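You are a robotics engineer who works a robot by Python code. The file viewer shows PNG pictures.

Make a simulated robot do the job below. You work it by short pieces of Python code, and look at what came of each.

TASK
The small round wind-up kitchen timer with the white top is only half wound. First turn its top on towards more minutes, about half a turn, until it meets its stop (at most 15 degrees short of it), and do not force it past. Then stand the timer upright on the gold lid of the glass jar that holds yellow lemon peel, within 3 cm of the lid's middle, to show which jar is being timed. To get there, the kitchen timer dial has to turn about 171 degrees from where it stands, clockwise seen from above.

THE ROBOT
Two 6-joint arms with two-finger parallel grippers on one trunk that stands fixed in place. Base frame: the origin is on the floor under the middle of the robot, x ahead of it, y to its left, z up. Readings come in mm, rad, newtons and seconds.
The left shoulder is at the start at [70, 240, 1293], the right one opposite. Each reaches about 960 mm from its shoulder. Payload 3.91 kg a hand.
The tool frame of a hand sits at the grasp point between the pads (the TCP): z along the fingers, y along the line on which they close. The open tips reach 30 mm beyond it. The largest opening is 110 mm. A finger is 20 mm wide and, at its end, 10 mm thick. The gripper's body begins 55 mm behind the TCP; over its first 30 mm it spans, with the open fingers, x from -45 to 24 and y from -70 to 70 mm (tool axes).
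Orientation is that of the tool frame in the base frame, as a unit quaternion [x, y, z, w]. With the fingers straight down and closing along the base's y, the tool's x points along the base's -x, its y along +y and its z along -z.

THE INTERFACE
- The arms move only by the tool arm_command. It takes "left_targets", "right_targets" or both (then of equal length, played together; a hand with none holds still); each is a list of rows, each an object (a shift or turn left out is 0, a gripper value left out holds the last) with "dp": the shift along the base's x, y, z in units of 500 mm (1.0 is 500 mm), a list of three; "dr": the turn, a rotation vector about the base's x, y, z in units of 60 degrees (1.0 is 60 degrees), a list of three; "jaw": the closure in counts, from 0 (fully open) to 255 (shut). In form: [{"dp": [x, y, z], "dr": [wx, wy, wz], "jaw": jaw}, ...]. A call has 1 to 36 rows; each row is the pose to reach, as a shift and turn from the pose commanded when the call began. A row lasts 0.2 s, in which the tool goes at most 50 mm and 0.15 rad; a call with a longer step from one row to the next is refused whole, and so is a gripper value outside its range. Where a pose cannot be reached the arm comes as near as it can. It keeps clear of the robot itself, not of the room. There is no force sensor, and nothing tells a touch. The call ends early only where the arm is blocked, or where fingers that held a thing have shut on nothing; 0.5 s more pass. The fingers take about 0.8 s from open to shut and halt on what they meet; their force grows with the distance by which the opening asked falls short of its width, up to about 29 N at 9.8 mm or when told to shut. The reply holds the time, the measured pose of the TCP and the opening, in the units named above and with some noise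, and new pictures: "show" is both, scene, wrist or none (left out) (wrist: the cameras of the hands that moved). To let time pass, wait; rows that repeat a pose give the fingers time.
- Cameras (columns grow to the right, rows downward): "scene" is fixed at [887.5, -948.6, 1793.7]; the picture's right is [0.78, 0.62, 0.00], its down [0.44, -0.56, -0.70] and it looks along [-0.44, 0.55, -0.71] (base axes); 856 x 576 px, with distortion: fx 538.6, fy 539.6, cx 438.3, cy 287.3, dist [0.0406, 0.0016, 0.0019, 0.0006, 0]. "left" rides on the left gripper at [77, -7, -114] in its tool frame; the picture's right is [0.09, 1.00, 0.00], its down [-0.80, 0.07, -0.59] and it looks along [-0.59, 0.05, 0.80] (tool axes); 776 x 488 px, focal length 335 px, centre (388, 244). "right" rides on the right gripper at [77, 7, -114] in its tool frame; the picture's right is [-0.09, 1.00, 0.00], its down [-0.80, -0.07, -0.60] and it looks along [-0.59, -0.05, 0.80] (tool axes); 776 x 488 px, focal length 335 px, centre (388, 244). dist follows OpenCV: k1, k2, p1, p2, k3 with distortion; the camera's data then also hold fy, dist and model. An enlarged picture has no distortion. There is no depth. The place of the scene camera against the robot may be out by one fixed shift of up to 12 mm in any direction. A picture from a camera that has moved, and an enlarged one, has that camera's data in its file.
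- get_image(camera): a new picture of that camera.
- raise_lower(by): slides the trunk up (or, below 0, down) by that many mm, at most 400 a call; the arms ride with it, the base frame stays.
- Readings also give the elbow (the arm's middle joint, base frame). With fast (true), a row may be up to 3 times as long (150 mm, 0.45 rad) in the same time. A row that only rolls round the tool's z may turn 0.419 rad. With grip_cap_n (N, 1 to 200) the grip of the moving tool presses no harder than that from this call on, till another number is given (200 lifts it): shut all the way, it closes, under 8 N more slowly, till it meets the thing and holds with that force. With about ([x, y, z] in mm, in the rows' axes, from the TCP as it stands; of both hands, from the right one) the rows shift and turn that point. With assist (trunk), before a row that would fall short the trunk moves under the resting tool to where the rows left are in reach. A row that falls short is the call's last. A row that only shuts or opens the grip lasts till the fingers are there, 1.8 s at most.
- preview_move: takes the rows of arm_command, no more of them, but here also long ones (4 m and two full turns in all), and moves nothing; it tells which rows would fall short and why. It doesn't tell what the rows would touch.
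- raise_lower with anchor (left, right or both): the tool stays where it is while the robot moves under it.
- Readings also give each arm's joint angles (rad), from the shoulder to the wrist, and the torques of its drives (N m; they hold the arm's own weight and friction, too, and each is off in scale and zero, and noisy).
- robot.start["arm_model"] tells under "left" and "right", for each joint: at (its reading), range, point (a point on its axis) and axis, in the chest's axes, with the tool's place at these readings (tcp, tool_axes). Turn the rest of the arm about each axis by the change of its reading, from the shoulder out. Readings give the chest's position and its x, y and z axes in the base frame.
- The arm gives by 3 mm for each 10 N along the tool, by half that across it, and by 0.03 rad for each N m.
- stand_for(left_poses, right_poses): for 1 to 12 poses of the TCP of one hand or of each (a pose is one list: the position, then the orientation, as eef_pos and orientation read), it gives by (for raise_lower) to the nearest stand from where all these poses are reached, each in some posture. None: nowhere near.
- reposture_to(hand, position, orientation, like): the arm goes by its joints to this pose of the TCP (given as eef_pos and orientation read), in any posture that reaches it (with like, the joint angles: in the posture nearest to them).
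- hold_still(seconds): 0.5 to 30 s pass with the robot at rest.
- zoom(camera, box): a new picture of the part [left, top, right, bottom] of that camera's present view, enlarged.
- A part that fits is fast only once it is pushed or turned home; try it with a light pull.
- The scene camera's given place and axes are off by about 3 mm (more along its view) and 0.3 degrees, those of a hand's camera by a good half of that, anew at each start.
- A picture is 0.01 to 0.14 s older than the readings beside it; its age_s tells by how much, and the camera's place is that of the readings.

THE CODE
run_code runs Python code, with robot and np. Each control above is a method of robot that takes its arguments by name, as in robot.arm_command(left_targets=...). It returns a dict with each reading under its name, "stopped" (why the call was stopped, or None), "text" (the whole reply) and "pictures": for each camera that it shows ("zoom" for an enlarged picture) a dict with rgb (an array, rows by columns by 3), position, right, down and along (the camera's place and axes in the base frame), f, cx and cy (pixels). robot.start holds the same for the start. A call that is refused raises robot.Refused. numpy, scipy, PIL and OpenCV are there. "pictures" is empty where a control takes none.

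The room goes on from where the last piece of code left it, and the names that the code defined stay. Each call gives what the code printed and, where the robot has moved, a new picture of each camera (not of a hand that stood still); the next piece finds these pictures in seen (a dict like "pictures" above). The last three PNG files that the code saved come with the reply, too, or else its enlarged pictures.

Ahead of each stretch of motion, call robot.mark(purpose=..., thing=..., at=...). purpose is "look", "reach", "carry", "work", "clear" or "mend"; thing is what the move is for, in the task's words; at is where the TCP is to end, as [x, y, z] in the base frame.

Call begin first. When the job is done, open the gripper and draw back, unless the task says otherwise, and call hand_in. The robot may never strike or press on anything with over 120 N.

Request:
begin()

```text
The code runs in /workdir/runs/start0.
clock: 0.0
left_eef_pos: [450.5, 379.2, 1240.5]
left_orientation: [0.0, 1.0, 0.0, 0.0]
left_finger_gap: 109.9
left_joint angles: [-0.195, 2.559, 0.0, 2.082, 2.423, -0.963, 0.333]
left_joint torques: [12.83, 10.97, 0.66, -5.11, -0.05, 0.06, 0.04]
left_elbow: [154.8, 465.2, 1621.6]
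right_eef_pos: [359.1, -403.3, 1310.7]
right_orientation: [0.0, 1.0, 0.0, -0.001]
right_finger_gap: 110.0
right_joint angles: [0.215, 2.292, 0.0, 2.192, 2.293, -1.367, 0.464]
right_joint torques: [6.2, 10.42, -0.1, -4.27, -0.08, -0.23, -0.05]
right_elbow: [29.2, -547.9, 1560.8]
trunk travel left (down, up): [-788.0, 152.0]
chest position: [1.7, -0.5, 1291.8]
chest axes: [[1.0, 0.0, -0.0018], [0.0, 1.0, 0.0003], [0.0018, -0.0003, 1.0]]
at 0 s; pictures: scene, right, left
```

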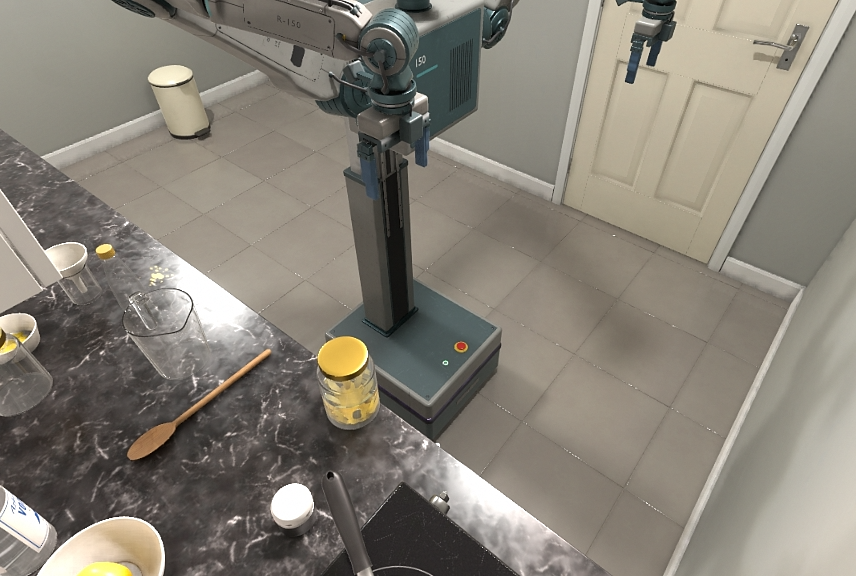

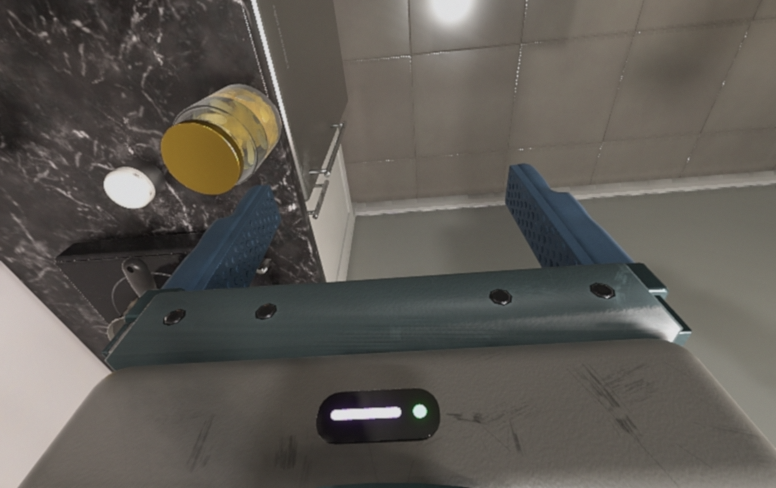

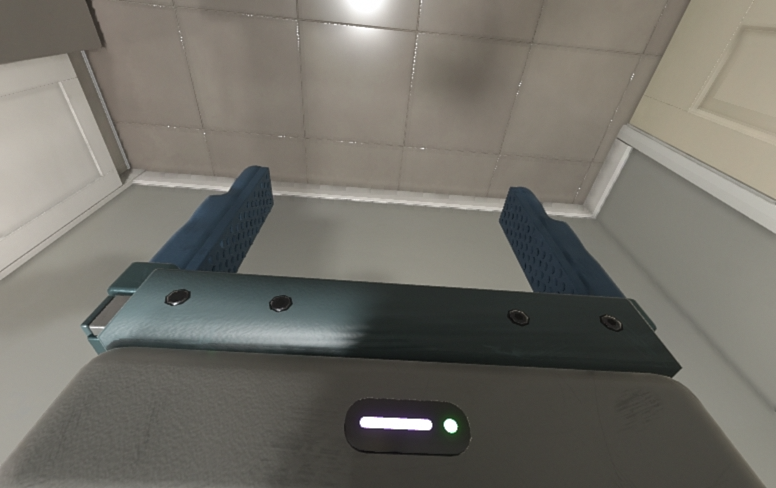

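```python
print(robot.start.keys())
import json
print(robot.start['arm_model'])
for k,p in robot.start['pictures'].items():
    print(k,{a:b for a,b in p.items() if a!='rgb'})
z1=robot.zoom(camera='scene',box=[250,465,340,555])
z2=robot.zoom(camera='right',box=[90,145,180,235])
z3=robot.zoom(camera='scene',box=[290,320,410,440])
print(z1['text'])
```

```text
dict_keys(['stopped', 'text', 'clock', 'left_eef_pos', 'left_orientation', 'left_finger_gap', 'left_joint angles', 'left_joint torques', 'left_elbow', 'right_eef_pos', 'right_orientation', 'right_finger_gap', 'right_joint angles', 'right_joint torques', 'right_elbow', 'trunk travel left (down, up)', 'chest position', 'chest axes', 'pictures', 'arm_model'])
{'left': {'at': [-0.19513, 2.55813, 0.0, 2.08183, 2.42339, -0.9636, 0.33406], 'range': [[-1.15192, 2.96706], [-0.40143, 2.56563], [0.0, 0.0], [0.03491, 2.51327], [-2.86234, 2.86234], [-2.00713, 2.00713], [-3.00197, 3.00197]], 'point': [[67.7, 166.1, 0.8], [67.7, 240.3, 0.7], [87.5, 308.1, 101.5], [153.1, 466.3, 332.6], [255.1, 444.9, 279.6], [445.4, 378.9, 140.5], [445.6, 378.9, 85.5]], 'axis': [[0.0, -1.0, 0.0003], [0.9814, -0.0001, -0.1921], [0.0, 0.0, 0.0], [-0.1059, 0.8344, -0.5409], [-0.7775, 0.2697, 0.5681], [-0.3282, -0.9446, -0.0008], [-0.0031, 0.0002, 1.0]], 'slides': [False, False, False, False, False, False, False], 'tcp': [446.0, 378.8, -49.5], 'tool_axes': [[-1.0, 0.0003, -0.0031], [0.0003, 1.0, -0.0002], [0.0031, -0.0002, -1.0]]}, 'right': {'at': [0.21537, 2.29109, 0.0, 2.19301, 2.29354, -1.36677, 0.46373], 'range': [[-1.15192, 2.96706], [-0.40143, 2.56563], [0.0, 0.0], [0.03491, 2.51327], [-2.86234, 2.86234], [-2.00713, 2.00713], [-3.00197, 3.00197]], 'point': [[67.7, -165.5, 0.9], [67.7, -239.7, 0.9], [50.3, -332.1, 80.1], [29.0, -547.7, 269.4], [139.0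, -509.5, 259.2], [353.6, -402.3, 210.2], [353.7, -402.3, 155.2]], 'axis': [[0.0, -1.0, 0.0003], [-0.9765, -0.0001, -0.2154], [0.0, 0.0, 0.0], [-0.1619, 0.6598, 0.7338], [0.8764, 0.438, -0.2005], [0.4473, -0.8944, 0.0015], [0.0026, -0.0004, -1.0]], 'slides': [False, False, False, False, False, False, False], 'tcp': [354.1, -402.4, 20.2], 'tool_axes': [[-1.0, -0.0001, -0.0026], [-0.0001, 1.0, -0.0004], [0.0026, -0.0004, -1.0]]}}
scene {'position': array([ 887.5, -948.6, 1793.7]), 'right': array([0.7825, 0.6227, 0.    ]), 'down': array([ 0.4436, -0.5574, -0.7018]), 'along': array([-0.437 ,  0.5491, -0.7124]), 'f': 538.6, 'cx': 438.3, 'cy': 287.3, 'fy': 539.6, 'dist': array([0.0406, 0.0016, 0.0019, 0.0006, 0.    ]), 'model': 'radial', 'age_s': 0.031}
right {'position': array([ 281.3, -396.7, 1424.4]), 'right': array([0.0874, 0.9961, 0.002 ]), 'down': array([ 0.8017, -0.0716,  0.5934]), 'along': array([ 0.5913, -0.0503, -0.8049]), 'f': 334.8, 'cx': 388.0, 'cy': 244.0, 'age_s': 0.035}
left {'position': array([ 373.5,  371. , 1356. ]), 'right': array([-0.0869,  0.9962,  0.0017]), 'down': array([0.8019, 0.0688, 0.5934]), 'along': array([ 0.591 ,  0.053 , -0.8049]), 'f': 334.8, 'cx': 388.0, 'cy': 244.0, 'age_s': 0.034}
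6.52 times; it has an f, cx and cy of its own
at 0 s; pictures: 002_zoom.png, 003_zoom.png, 004_zoom.png
```

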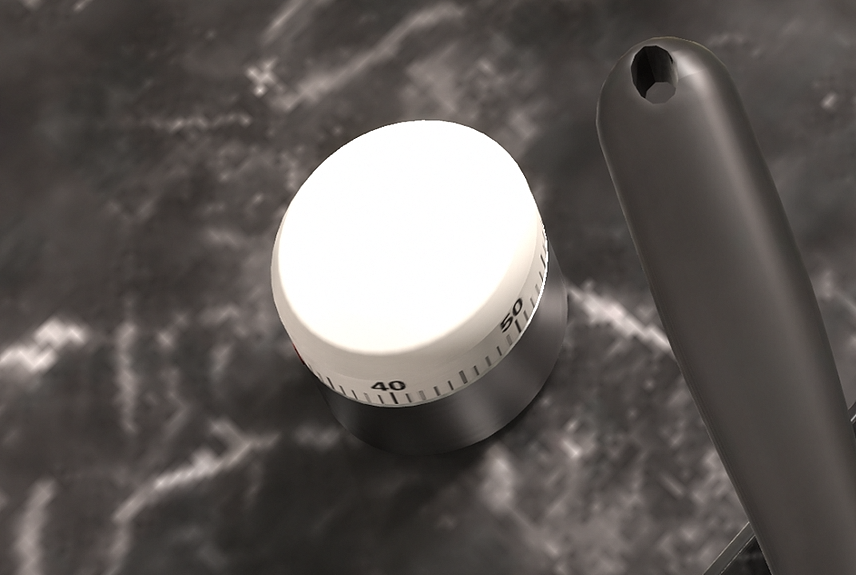

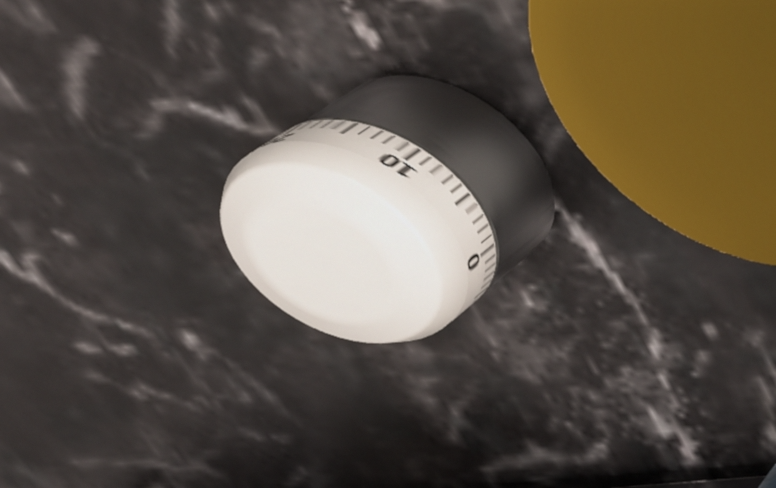

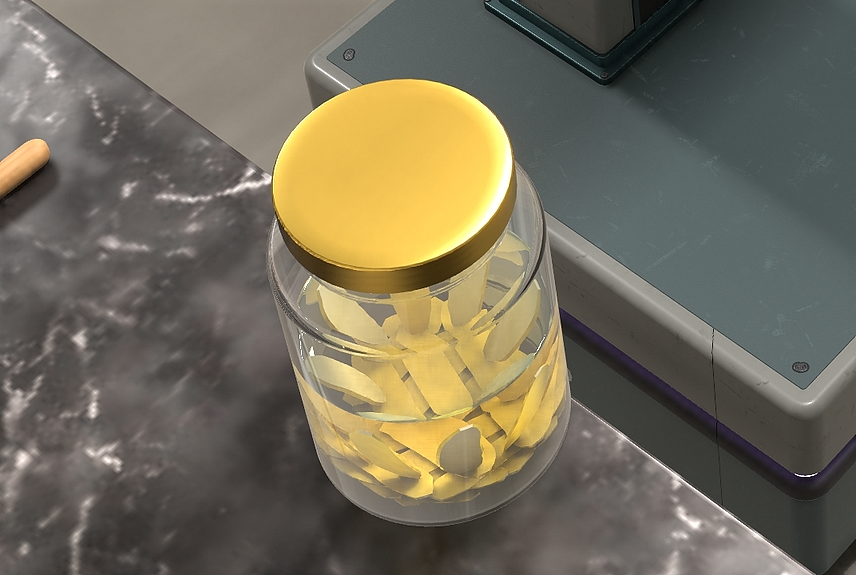

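```python
import cv2
from PIL import Image
from scipy.spatial.transform import Rotation as R
from scipy.optimize import least_squares
def ray(p,u,v):
    f=p['f'];fy=p.get('fy',f)
    if p.get('dist') is not None and np.any(p['dist']):
        K=np.array([[f,0,p['cx']],[0,fy,p['cy']],[0,0,1]])
        x,y=cv2.undistortPoints(np.array([[[u,v]]],float),K,np.array(p['dist']))[0,0]
    else: x,y=(u-p['cx'])/f,(v-p['cy'])/fy
    d=np.array(p['along'])+x*np.array(p['right'])+y*np.array(p['down'])
    return np.array(p['position']),d/np.linalg.norm(d)
def proj(p,X):
    X=np.atleast_2d(X)-p['position']
    z=X@p['along'];x=X@p['right']/z;y=X@p['down']/z
    if p.get('dist') is not None and np.any(p['dist']):
        k1,k2,p1,p2,k3=p['dist'];r2=x*x+y*y;s=1+k1*r2+k2*r2**2+k3*r2**3
        x,y=x*s+2*p1*x*y+p2*(r2+2*x*x),y*s+p1*(r2+2*y*y)+2*p2*x*y
    return np.stack([p['cx']+p['f']*x,p['cy']+p.get('fy',p['f'])*y],1)
def tri(*rays):
    A=np.zeros((3,3));b=np.zeros(3)
    for o,d in rays:
        M=np.eye(3)-np.outer(d,d);A+=M;b+=M@o
    X=np.linalg.solve(A,b)
    return X,[np.linalg.norm(np.cross(X-o,d)) for o,d in rays]
def onz(p,u,v,z):
    o,d=ray(p,u,v);return o+d*(z-o[2])/d[2]
Z1=z1['pictures']['zoom'];Z2=z2['pictures']['zoom'];Z3=z3['pictures']['zoom']
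S0=robot.start['pictures']['scene'];R0=robot.start['pictures']['right']
for p in (Z1,Z2,Z3): print({a:b for a,b in p.items() if a!='rgb'})
print('timer top',tri(ray(Z1,408,235),ray(Z2,335,250)))
print('lid',tri(ray(Z3,394,172),ray(R0,200,157)))
print('handle',tri(ray(Z1,654,68),ray(R0,130,267)))
z4=robot.zoom(camera='right',box=[140,70,300,200]);Z4=z4['pictures']['zoom']
z5=robot.zoom(camera='right',box=[0,130,300,380]);Z5=z5['pictures']['zoom']
z6=robot.zoom(camera='scene',box=[200,376,550,576]);Z6=z6['pictures']['zoom']
```

```text
{'position': array([ 887.5, -948.6, 1793.7]), 'right': array([0.7825, 0.6227, 0.    ]), 'down': array([ 0.4436, -0.5574, -0.7018]), 'along': array([-0.437 ,  0.5491, -0.7124]), 'f': 3510.4, 'cx': 1352.3, 'cy': -1143.2, 'age_s': 0.031}
{'position': array([ 281.3, -396.7, 1424.4]), 'right': array([0.0874, 0.9961, 0.002 ]), 'down': array([ 0.8017, -0.0716,  0.5934]), 'along': array([ 0.5913, -0.0503, -0.8049]), 'f': 1815.3, 'cx': 1759.8, 'cy': 536.8, 'age_s': 0.035}
{'position': array([ 887.5, -948.6, 1793.7]), 'right': array([0.7825, 0.6227, 0.    ]), 'down': array([ 0.4436, -0.5574, -0.7018]), 'along': array([-0.437 ,  0.5491, -0.7124]), 'f': 2596.9, 'cx': 852.5, 'cy': -156.7, 'age_s': 0.031}
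timer top (array([ 486.47468293, -813.96777738,  963.29291929]), [np.float64(3.695960780434335), np.float64(3.6959607804342682)])
lid (array([ 410.19462748, -615.36951769, 1063.06435493]), [np.float64(4.859655856097119), np.float64(4.859655856096837)])
handle (array([ 551.36259397, -774.32049153, 1070.13416934]), [np.float64(3.624831062124314), np.float64(3.624831062124298)])
at 0 s; pictures: 005_zoom.png, 006_zoom.png, 007_zoom.png
```

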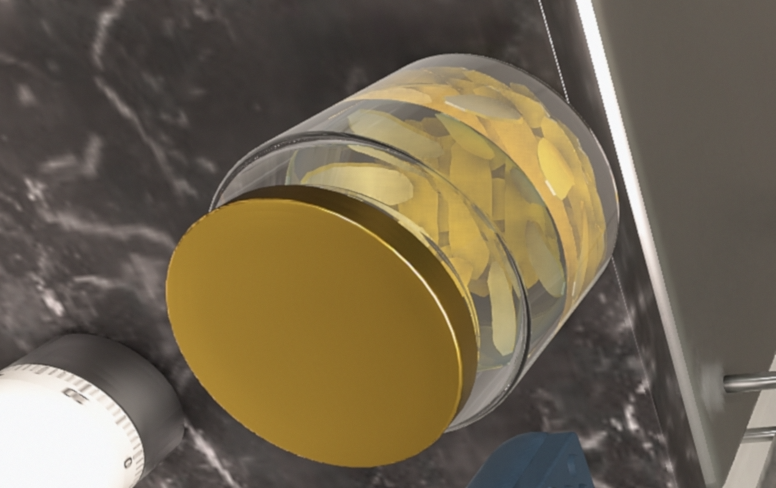

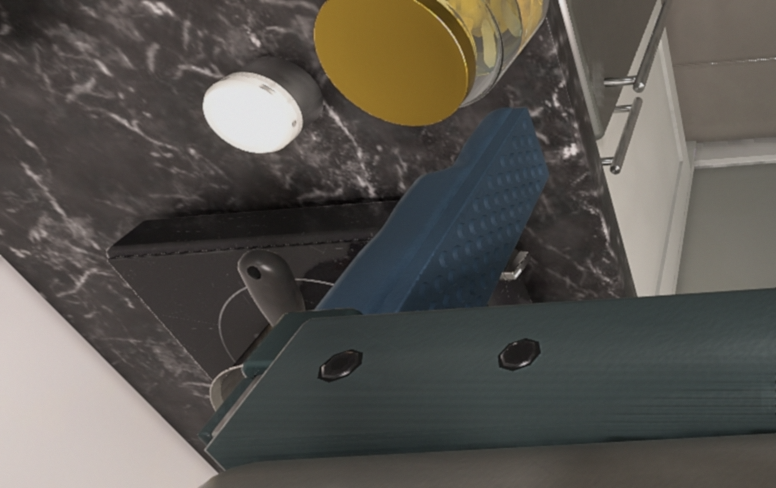

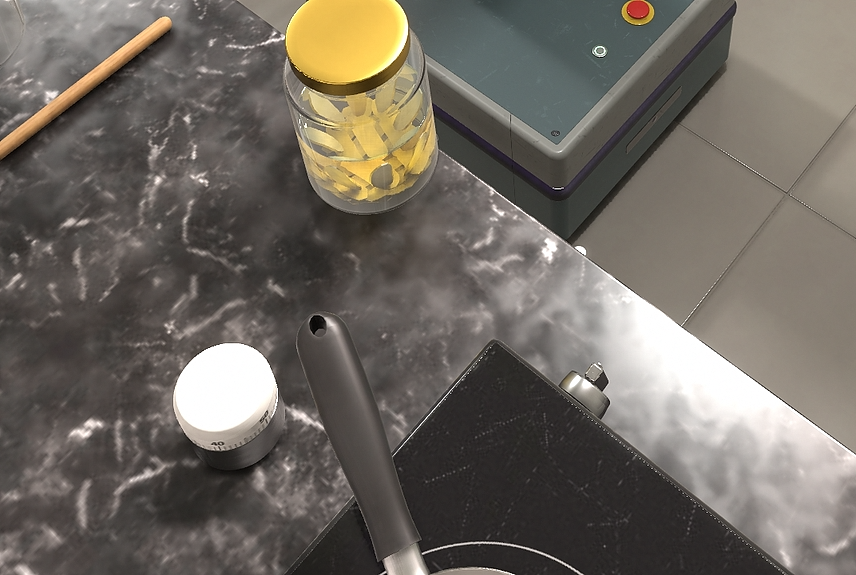

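```python
z7=robot.zoom(camera='scene',box=[300,0,500,210]);Z7=z7['pictures']['zoom']
z8=robot.zoom(camera='scene',box=[590,0,720,100]);Z8=z8['pictures']['zoom']
z9=robot.zoom(camera='scene',box=[0,150,300,450]);Z9=z9['pictures']['zoom']
```

```text
at 0 s; pictures: 008_zoom.png, 009_zoom.png, 010_zoom.png
```

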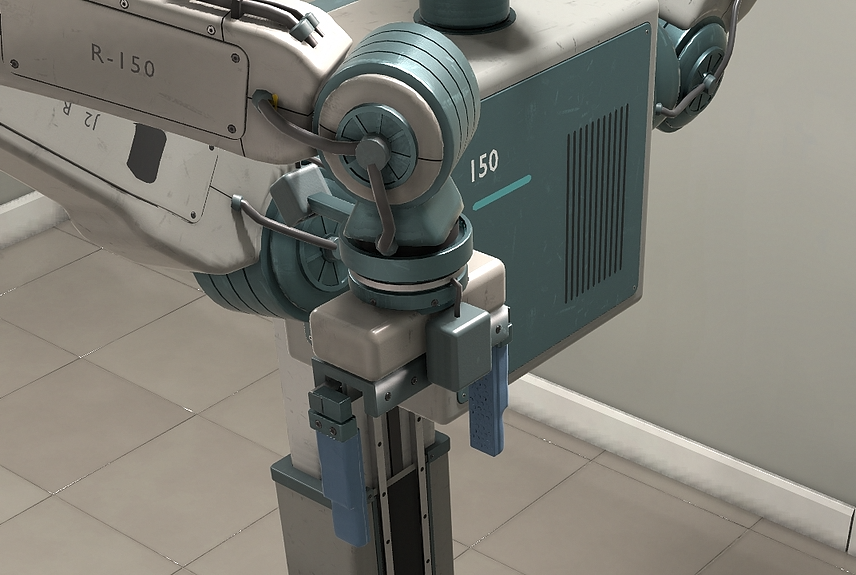

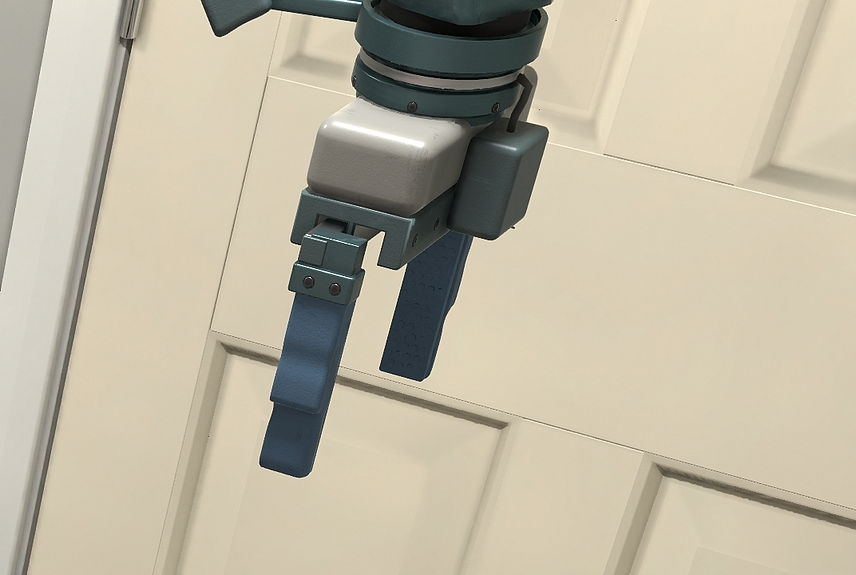

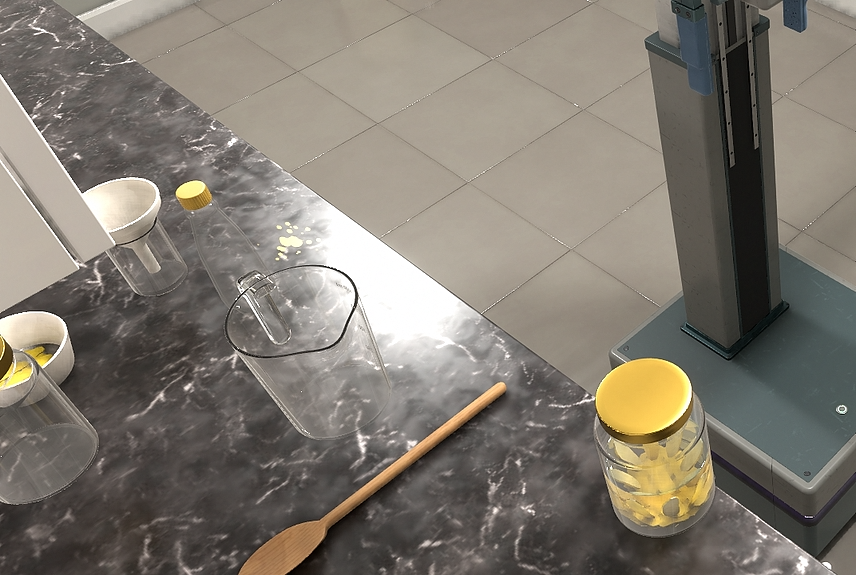

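```python
def box_edges(lo,hi):
    import itertools
    C=np.array(list(itertools.product(*zip(lo,hi))),float);E=[]
    for i in range(8):
        for j in range(i):
            if (C[i]!=C[j]).sum()==1:E.append(np.array([C[i],C[j]]))
    return E
def draw(p,lines,name,sc=1.5,crop=None):
    im=cv2.resize(np.ascontiguousarray(p['rgb']),None,fx=sc,fy=sc,interpolation=cv2.INTER_CUBIC)
    for L,c in lines:
        q=(proj(p,L))*sc
        cv2.polylines(im,[np.round(q*16).astype(np.int32)],False,c,1,cv2.LINE_AA,4)
    if crop: im=im[int(crop[1]*sc):int(crop[3]*sc),int(crop[0]*sc):int(crop[2]*sc)]
    Image.fromarray(im).save(name)
def hand_lines(pos,q):
    Rm=R.from_quat(q).as_matrix();out=[]
    for lo,hi,c in [((-10,55,-30),(10,65,30),(255,0,0)),((-10,-65,-30),(10,-55,30),(255,0,0)),((-45,-70,-85),(24,70,-55),(0,255,0)),((75,5,-116),(79,9,-112),(255,255,0))]:
        out+=[(e@Rm.T+pos,c) for e in box_edges(lo,hi)]
    return out
st=robot.start
draw(Z7,hand_lines(np.array(st['right_eef_pos']),st['right_orientation']),'a.png',2.2,(230,130,580,576))
draw(Z8,hand_lines(np.array(st['left_eef_pos']),st['left_orientation']),'b.png',2,(180,0,620,520))
```

```text
at 0 s; pictures: a.png, b.png
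```

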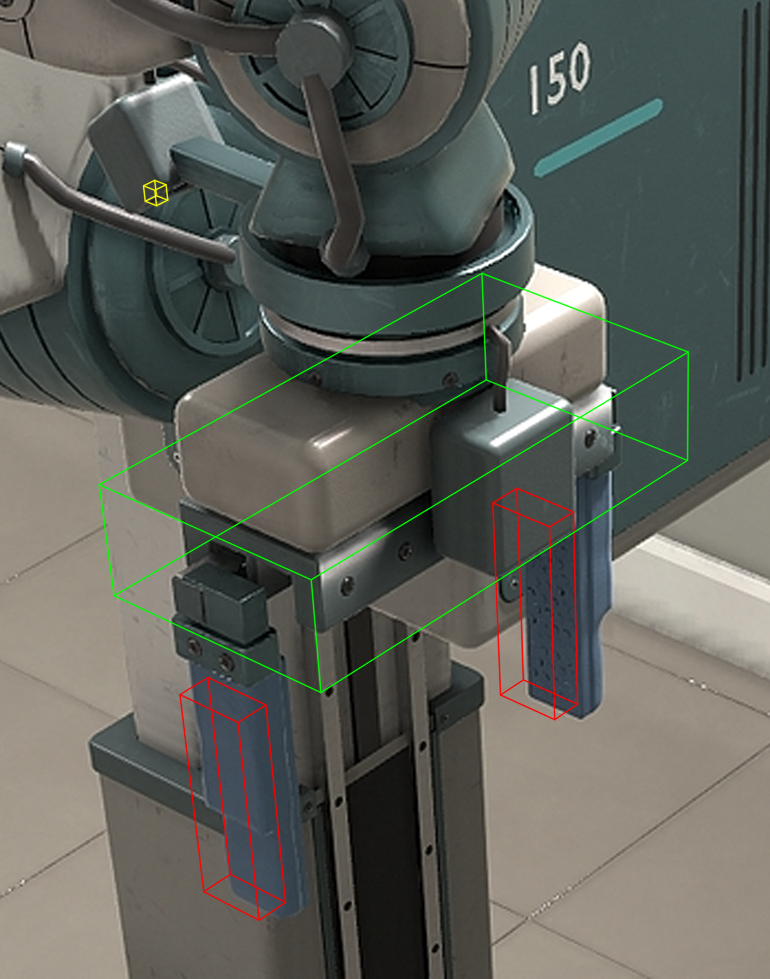

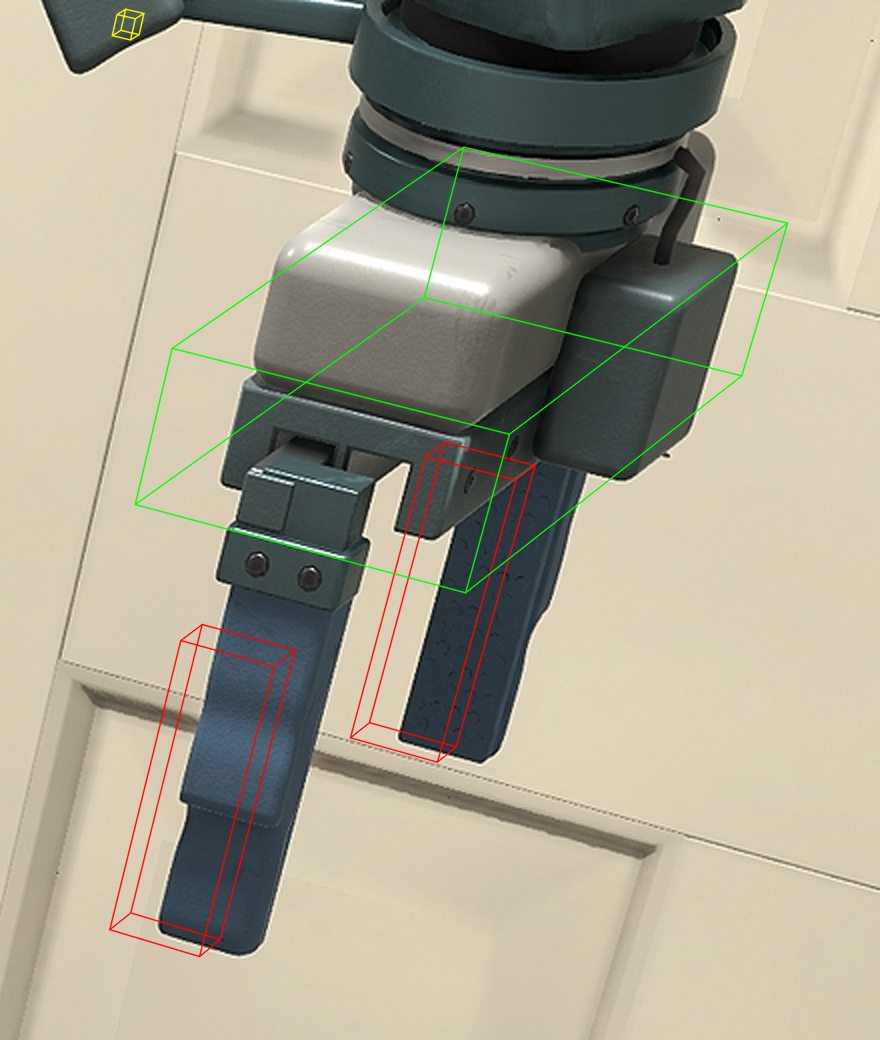

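```python
def ortho(p,z,x0,x1,y0,y1,res):
    xs=np.arange(x0,x1,res);ys=np.arange(y1,y0,-res)
    X,Y=np.meshgrid(xs,ys);P=np.stack([X.ravel(),Y.ravel(),np.full(X.size,z)],1)
    q=proj(p,P).astype(np.float32)
    return cv2.remap(np.ascontiguousarray(p['rgb']),q[:,0].reshape(X.shape),q[:,1].reshape(X.shape),cv2.INTER_LINEAR)
ZA=robot.zoom(camera='scene',box=[120,300,500,576])['pictures']['zoom']
ZB=robot.zoom(camera='right',box=[0,0,340,260])['pictures']['zoom']
bx=(200,700,-1050,-500)
oa=ortho(ZA,910,*bx,0.75);ob=ortho(ZB,910,*bx,0.75)
Image.fromarray(np.hstack([oa,ob])).save('a.png')
```

```text
at 0 s; pictures: a.png
```

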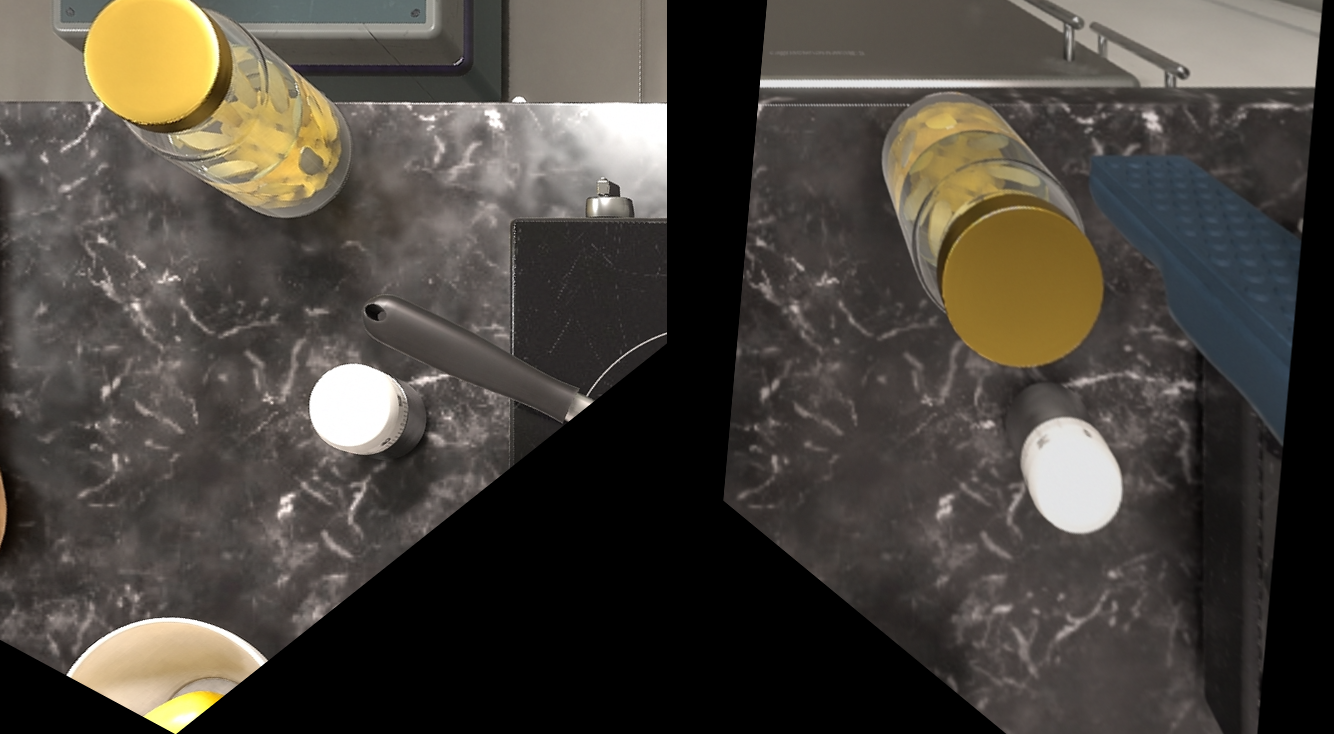

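```python
def hp(im):
    g=cv2.cvtColor(im,cv2.COLOR_RGB2GRAY).astype(np.float32)
    return cv2.GaussianBlur(g,(0,0),1.2)-cv2.GaussianBlur(g,(0,0),8)
def match(pa,pb,z,bx,res=0.75,w=24,s=22,th=0.8):
    oa=ortho(pa,z,*bx,res);ob=ortho(pb,z,*bx,res);a=hp(oa);b=hp(ob);out=[]
    for r in range(w+s,a.shape[0]-w-s,24):
        for c in range(w+s,a.shape[1]-w-s,24):
            if (oa[r-w:r+w+1,c-w:c+w+1].sum(2)==0).any() or (ob[r-w:r+w+1,c-w:c+w+1].sum(2)==0).any(): continue
            T=a[r-w:r+w+1,c-w:c+w+1]
            if T.std()<3: continue
            M=cv2.matchTemplate(b[r-w-s:r+w+s+1,c-w-s:c+w+s+1],T,cv2.TM_CCOEFF_NORMED)
            _,m,_,(i,j)=cv2.minMaxLoc(M)
            if m>th and 0<i<2*s and 0<j<2*s:
                di=(M[j,i-1]-M[j,i+1])/2/(M[j,i-1]-2*m+M[j,i+1]);dj=(M[j-1,i]-M[j+1,i])/2/(M[j-1,i]-2*m+M[j+1,i])
                A=np.array([bx[0]+c*res,bx[3]-r*res,z]);B=A+np.array([(i+di-s)*res,-(j+dj-s)*res,0])
                out.append((proj(pa,A)[0],proj(pb,B)[0],A,B,m))
    return out
M1=match(ZA,ZB,910,(200,600,-1050,-570))
D=np.array([m[3]-m[2] for m in M1]);med=np.median(D,0);print(len(M1),med)
M1=[m for m,d in zip(M1,D) if np.linalg.norm(d-med)<3];print(len(M1))
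def adj(p,c):
    q=dict(p);Rm=R.from_rotvec(np.radians(c[3:6])).as_matrix()
    q['position']=p['position']+c[:3]
    for k in('right','down','along'):q[k]=Rm@p[k]
    return q
def adjw(p,c): # correction in camera frame
    B=np.stack([p['right'],p['down'],p['along']],1)
    return adj(p,np.r_[B@c[:3],B@c[3:6]])
def toolpt(pos,q,v): return R.from_quat(q).apply(v)+np.array(pos)
rp,rq,lp,lq=st['right_eef_pos'],st['right_orientation'],st['left_eef_pos'],st['left_orientation']
tips=[(Z7,toolpt(rp,rq,[0,55,30]),np.array([230+553/2.2,130+709/2.2])),
      (Z7,toolpt(rp,rq,[0,-65,30]),np.array([230+257/2.2,130+908/2.2])),
      (Z8,toolpt(lp,lq,[0,55,30]),np.array([180+441/2,752/2])),
      (Z8,toolpt(lp,lq,[0,-65,30]),np.array([180+202/2,946/2]))]
def res(x):
    cs,cw,h=x[:6],x[6:12],x[12];r=[cs[:3]/7,cs[3:]/0.3,cw[:3]/1.7,cw[3:]/0.17]
    a=adj(ZA,cs);b=adjw(ZB,cw)
    for m in M1: r.append((onz(a,*m[0],h)-onz(b,*m[1],h))[:2]/0.6)
    for p,X,uv in tips: r.append((proj(adj(p,cs),X)[0]-uv)/2.0)
    return np.concatenate(r)
s=least_squares(res,np.r_[np.zeros(12),910]);print(s.x.round(2),s.cost,np.sqrt(np.diag(np.linalg.inv(s.jac.T@s.jac))).round(2))
cs,cw,H=s.x[:6],s.x[6:12],s.x[12]
print('timer top',tri(ray(adj(Z1,cs),408,235),ray(adjw(Z2,cw),335,250)))
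print('lid',tri(ray(adj(Z3,cs),394,172),ray(adjw(Z4,cw),316,331)))
print('handle',tri(ray(adj(Z1,cs),654,72),ray(adjw(Z5,cw),254,271)))
```

```text
121 [-5.97106266 -1.2377758   0.        ]
121
[-4.9900e+00 -1.5800e+00 -2.6900e+00  3.0000e-02  1.2000e-01  1.4000e-01
  6.8000e-01  5.1000e-01 -1.6000e-01  9.0000e-02 -1.0000e-01 -3.0000e-02
  9.0955e+02] 5.845744706285904 [3.13 1.65 3.09 0.09 0.11 0.11 1.23 1.49 1.28 0.09 0.08 0.08 2.97]
timer top (array([ 483.55907905, -815.19383815,  965.42629137]), [np.float64(1.0932044610120564), np.float64(1.0932044610120812)])
lid (array([ 408.23424502, -617.08290018, 1064.99906091]), [np.float64(1.115671889329009), np.float64(1.1156718893290078)])
handle (array([ 550.13825953, -776.11833147, 1073.33344068]), [np.float64(0.30718914555179216), np.float64(0.3071891455515973)])
at 0 s; pictures: none, as the robot has not moved
```

```python
A1,A2,A3,A4,A5,A6=adj(Z1,cs),adjw(Z2,cw),adj(Z3,cs),adjw(Z4,cw),adjw(Z5,cw),adj(Z6,cs)
def fitc(obs,x0,z=None):
    def r(x):
        zz=x[2] if z is None else z
        return [np.linalg.norm(onz(p,u,v,zz)[:2]-x[:2])-x[3] for p,pts in obs for u,v in pts]
    s=least_squares(r,x0);return s.x.round(1),np.std(s.fun).round(2)
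def circ(c,r,n=90):
    t=np.linspace(0,2*np.pi,n);return np.array(c)+r*np.stack([np.cos(t),np.sin(t),0*t],1)
d_lo=fitc([(A1,[(330,391),(360,402),(395,407),(430,402),(470,385),(510,350),(535,312),(548,265)]),(A2,[(290,128),(330,119),(380,127),(420,147),(460,180),(485,215),(497,255),(490,290)])],[483,-815,940,32]);print(d_lo)
b_lo=fitc([(A1,[(340,425),(375,447),(420,455),(470,444),(520,410),(555,360),(567,315)]),(A2,[(360,84),(410,74),(460,85),(510,117),(545,165),(555,205)])],[483,-815,910,32],H);print(b_lo)
lid=fitc([(A3,[(273,185),(300,122),(350,88),(410,79),(470,98),(505,135),(513,165),(490,222),(440,258),(380,269),(320,256),(285,225)]),(A4,[(167,280),(185,232),(250,199),(320,209),(400,255),(450,320),(462,375),(440,437),(360,466),(280,448),(215,395),(180,340)])],[408,-617,1065,42]);print(lid)
c=d_lo[0]
L=[(circ(c[:3],c[3]),(255,0,0)),(circ([c[0],c[1],H],c[3]),(0,255,0)),(circ([c[0],c[1],958],29.5),(0,0,255)),(circ([c[0],c[1],966],24),(255,0,255))]
draw(A1,L,'a.png',2,(230,80,620,480));draw(A2,L,'b.png',2,(180,40,600,380))
for nm,p,uv in [('40',A1,(396,406)),('50',A1,(523,333)),('10',A2,(420,147)),('0',A2,(497,254)),('ptr',A1,(299,352))]:
    X=onz(p,*uv,c[2]);print(nm,np.degrees(np.arctan2(X[1]-c[1],X[0]-c[0])).round(1))
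for uv in [(597,115),(610,70),(630,48),(660,37),(700,47),(735,85),(640,260),(690,400),(770,572)]:
    X=onz(A1,*uv,1068);print(uv,X.round(0),np.linalg.norm(X[:2]-c[:2]).round(1),np.degrees(np.arctan2(X[1]-c[1],X[0]-c[0])).round(0))
```

```text
(array([ 483.9, -816.3,  945.4,   31.6]), np.float64(0.18))
(array([ 483.2, -816.6,  910. ,   29.9]), np.float64(0.48))
(array([ 410. , -617.5, 1067.1,   41.6]), np.float64(0.52))
40 -49.6
50 11.9
10 131.7
0 65.2
ptr -104.1
(597, 115) [ 545. -789. 1068.] 67.4 24.0
(610, 70) [ 540. -780. 1068.] 66.8 33.0
(630, 48) [ 540. -774. 1068.] 70.1 37.0
(660, 37) [ 543. -768. 1068.] 76.2 39.0
(700, 47) [ 552. -764. 1068.] 85.2 37.0
(735, 85) [ 564. -766. 1068.] 94.4 32.0
(640, 260) [ 576. -805. 1068.] 92.5 7.0
(690, 400) [ 605. -818. 1068.] 120.6 -1.0
(770, 572) [ 641. -831. 1068.] 157.5 -6.0
at 0 s; pictures: a.png, b.png
```

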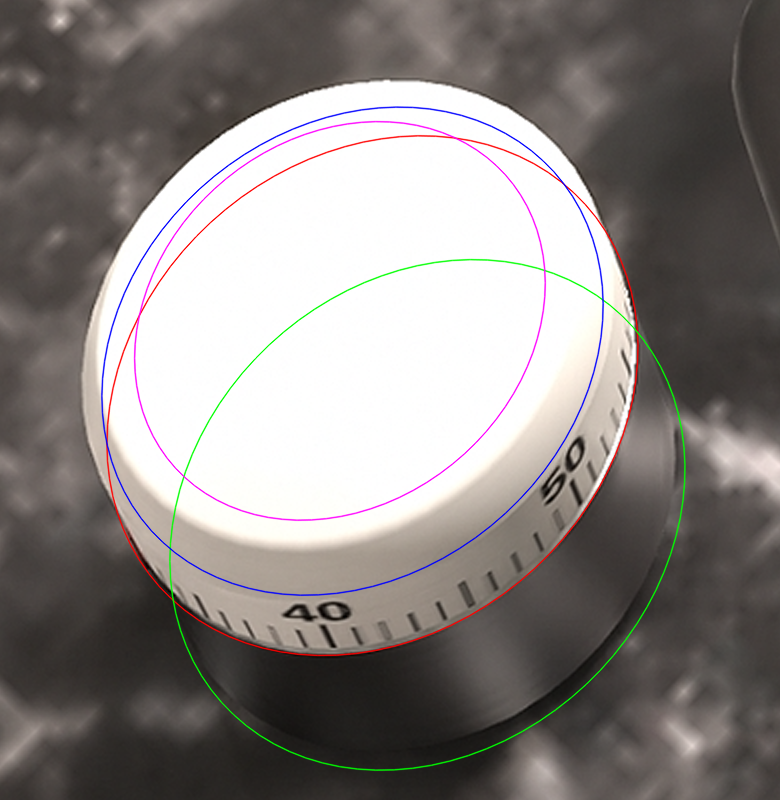

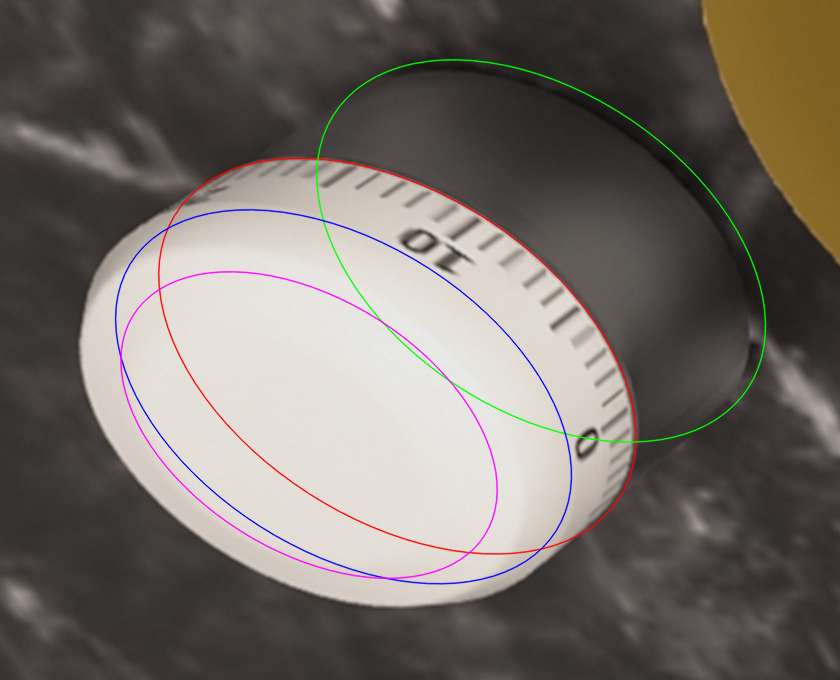

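```python
ZF1=robot.zoom(camera='right',box=[200,165,330,265])['pictures']['zoom']
zf=robot.zoom(camera='right',box=[460,145,590,245]);ZF2=zf['pictures']['zoom']
draw(ZF1,hand_lines(np.array(rp),rq)[:24],'a.png',1.3);draw(ZF2,hand_lines(np.array(rp),rq)[:24],'b.png',1.3)
cmd={'p':np.array(rp,float),'A':180.0}
def rows_to(poses):
    out=[]
    for q in poses:
        r={'dp':((np.array(q[0])-cmd['p'])/500).tolist(),'dr':[0,0,float((q[1]-cmd['A'])/60)]}
        if len(q)>2 and q[2] is not None:r['jaw']=int(round(q[2]))
        out.append(r)
    return out
pl=[([478,-818,1120],250),([484,-816,978],250),([449,-816,978],250),([449,-816,978],165),([449,-816,978],79),([440,-800,1160],79),([410,-617,1160],120),([410,-617,1135],120)]
print(robot.preview_move(right_targets=rows_to(pl))['text'])
for z in (1380,1420,1460,1500): print(onz(adj(Z9,cs),115,246,z).round(0))
```

```text
right hand would fall short: row 1, 2, 3, 4, 5, 6, 7, 8 (row 1: the arm can't take that pose from this posture; short by 340.0 mm and 0.873 rad; the last pose is in reach with the trunk moved by -150.0 mm; with assist the robot looks for a place from which the rows are in reach)
[ 304. -874. 1380.]
[ 361. -881. 1420.]
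[ 417. -889. 1460.]
[ 473. -896. 1500.]
at 0 s; pictures: scene, a.png, b.png
```

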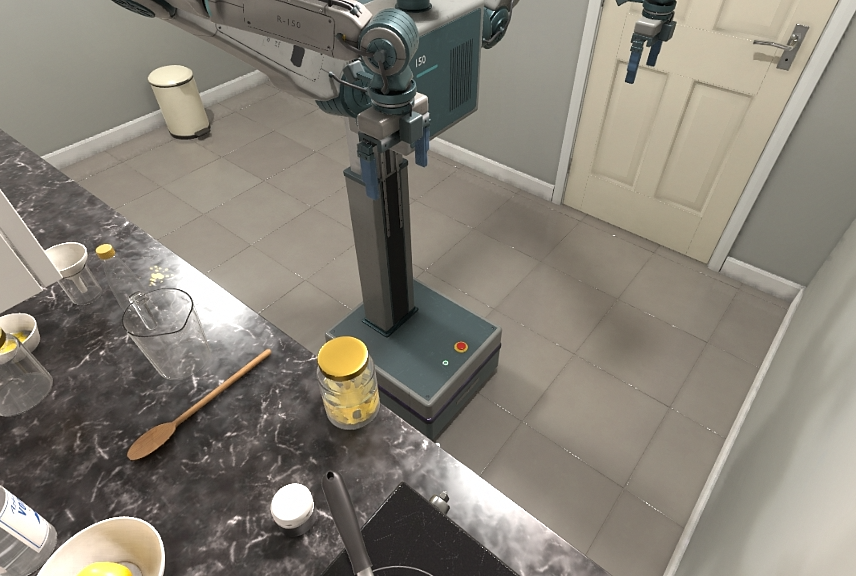

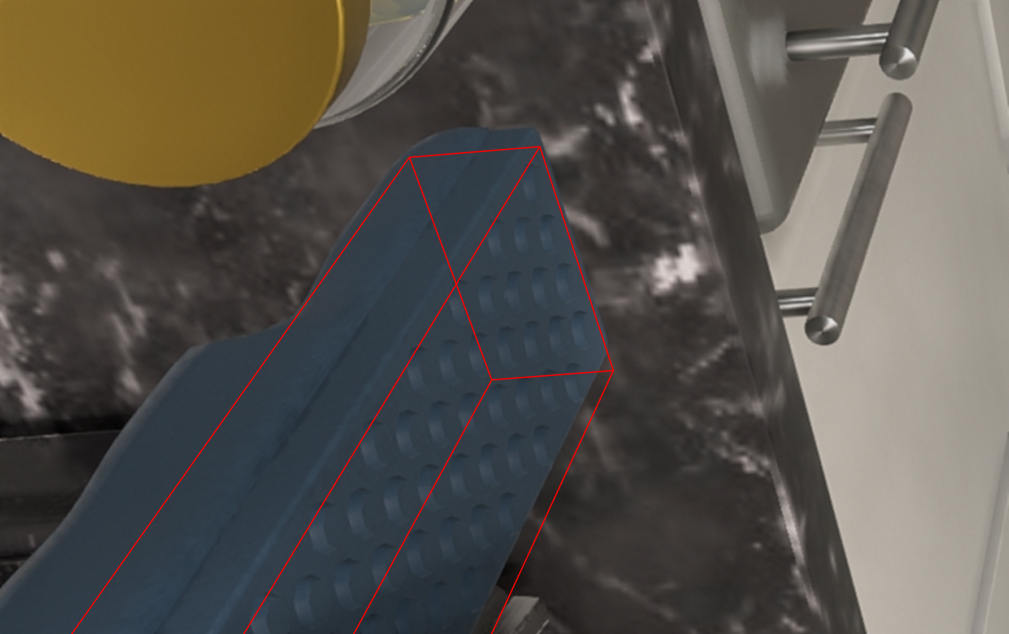

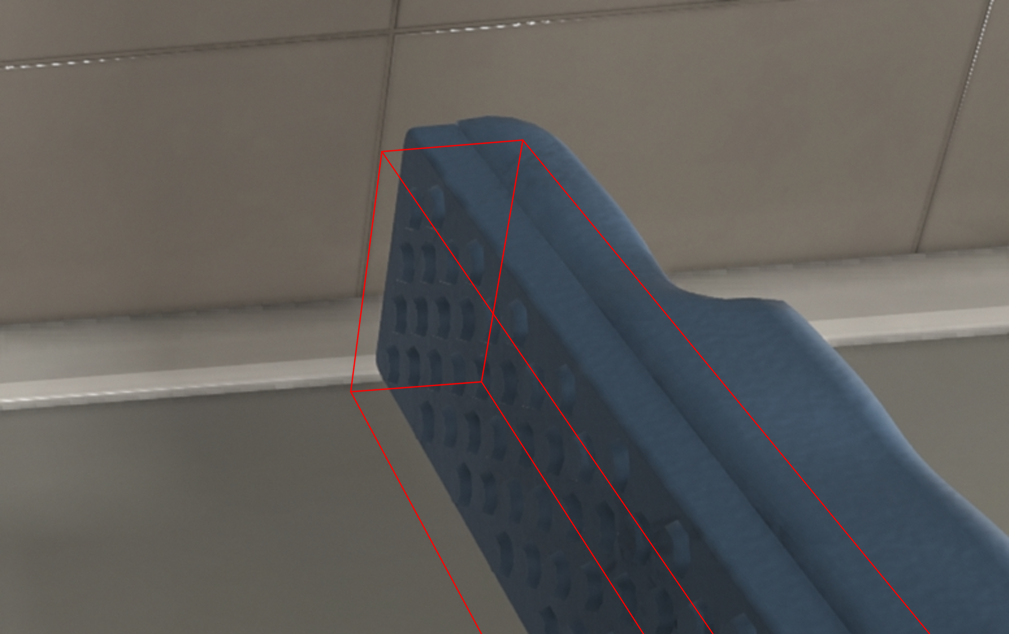

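```python
AM=st['arm_model'];CH=np.array(st['chest position']);CA=np.array(st['chest axes']).T
def fk(q,side='right',dz=0):
    m=AM[side];T=np.eye(3);t=np.zeros(3);pts=[]
    for i in range(7):
        p=np.array(m['point'][i]);a=np.array(m['axis'][i]);pts.append(T@p+t)
        if np.linalg.norm(a)<.5: continue
        Ri=R.from_rotvec(a/np.linalg.norm(a)*(q[i]-m['at'][i])).as_matrix()
        t=t+T@(p-Ri@p);T=T@Ri
    o=CH+[0,0,dz]
    return CA@(T@np.array(m['tcp'])+t)+o,CA@T@np.array(m['tool_axes']).T,np.array(pts)@CA.T+o
def Rdown(A): return (R.from_euler('z',A-180,degrees=True)*R.from_quat([0,1,0,0]))
idx=[0,1,3,4,5,6]
def ik(p,Rt,q0,side='right',dz=0):
    rg=np.array(AM[side]['range'])[idx]
    def r(x):
        q=np.zeros(7);q[idx]=x;P,M,_=fk(q,side,dz)
        return np.r_[P-p,200*(R.from_matrix(M)*Rt.inv()).as_rotvec()]
    s=least_squares(r,np.clip(np.array(q0)[idx],rg[:,0]+1e-4,rg[:,1]-1e-4),bounds=(rg[:,0],rg[:,1]),max_nfev=60)
    q=np.zeros(7);q[idx]=s.x;return q,np.linalg.norm(s.fun)
q0=np.array(st['right_joint angles']);print(fk(q0)[0])
rng=np.random.default_rng(0);rg=np.array(AM['right']['range'])
def allik(p,Rt,dz,n=14):
    S=[]
    for k in range(n):
        q,e=ik(np.array(p,float),Rt,q0 if k==0 else rng.uniform(rg[:,0],rg[:,1]),dz=dz)
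        if e<1 and not any(np.abs(q-s).max()<.05 for s in S):S.append(q)
    return S
for dz in (0,-100,-200,-300):
    for p,A in [([484,-816,978],250),([478,-818,1120],250),([410,-617,1135],120)]:
        print(dz,p)
        for q in allik(p,Rdown(A),dz): print('    ',q.round(2),fk(q,dz=dz)[2][3].round(0))
print(robot.stand_for(right_poses=[list(map(float,p))+Rdown(A).as_quat().tolist() for p,A in pl])['text'])
```

```text
[ 356.09149862 -403.25463339 1311.52076969]
0 [484, -816, 978]
     [ 0.6   1.04  0.    0.83  0.81 -1.71 -1.85] [ 202. -594. 1133.]
     [ 0.6   1.04  0.    0.84 -2.33  1.71  1.29] [ 202. -594. 1133.]
0 [478, -818, 1120]
     [ 0.81  1.11  0.    0.92  0.74 -1.97 -1.85] [ 214. -608. 1182.]
     [-0.72  2.03  0.    0.92  2.35 -1.24 -1.83] [ 204. -608. 1415.]
0 [410, -617, 1135]
-100 [484, -816, 978]
     [ 0.73  1.1   0.    0.91  0.77 -1.89 -1.84] [ 210. -605. 1067.]
     [ 0.73  1.1   0.    0.91 -2.37  1.9   1.3 ] [ 210. -605. 1067.]
     [-0.85  2.05  0.    0.91  2.45 -1.15 -1.87] [ 224. -605. 1301.]
     [-0.85  2.05  0.    0.91 -0.7   1.15  1.28] [ 224. -605. 1301.]
-100 [478, -818, 1120]
     [-0.57  2.08  0.    0.86 -0.84  1.43  1.3 ] [ 194. -599. 1349.]
     [-0.58  2.08  0.    0.86  2.31 -1.43 -1.84] [ 195. -599. 1349.]
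-100 [410, -617, 1135]
-200 [484, -816, 978]
     [-0.65  2.06  0.    0.88  2.34 -1.34 -1.83] [ 202. -601. 1236.]
     [-0.65  2.06  0.    0.88 -0.81  1.34  1.31] [ 202. -601. 1236.]
-200 [478, -818, 1120]
     [-0.57  2.18  0.    0.67  2.38 -1.62 -1.92] [ 212. -577. 1280.]
     [-0.57  2.18  0.    0.67 -0.77  1.62  1.22] [ 212. -576. 1280.]
-200 [410, -617, 1135]
     [ 0.2   1.97  0.    1.63  1.98 -1.75  1.1 ] [  57. -618. 1253.]
     [ 0.2   1.97  0.    1.63 -1.16  1.75 -2.04] [  57. -618. 1253.]
-300 [484, -816, 978]
     [-0.58  2.15  0.    0.75  2.36 -1.53 -1.88] [ 208. -584. 1168.]
     [-0.58  2.15  0.    0.75 -0.78  1.53  1.26] [ 208. -584. 1169.]
-300 [478, -818, 1120]
-300 [410, -617, 1135]
     [ 0.11  2.23  0.    1.44  2.22 -1.76  0.94] [  62. -563. 1246.]
     [ 0.11  2.23  0.    1.44 -0.92  1.76 -2.2 ] [  62. -563. 1246.]
by: None
at 0 s; pictures: scene
```

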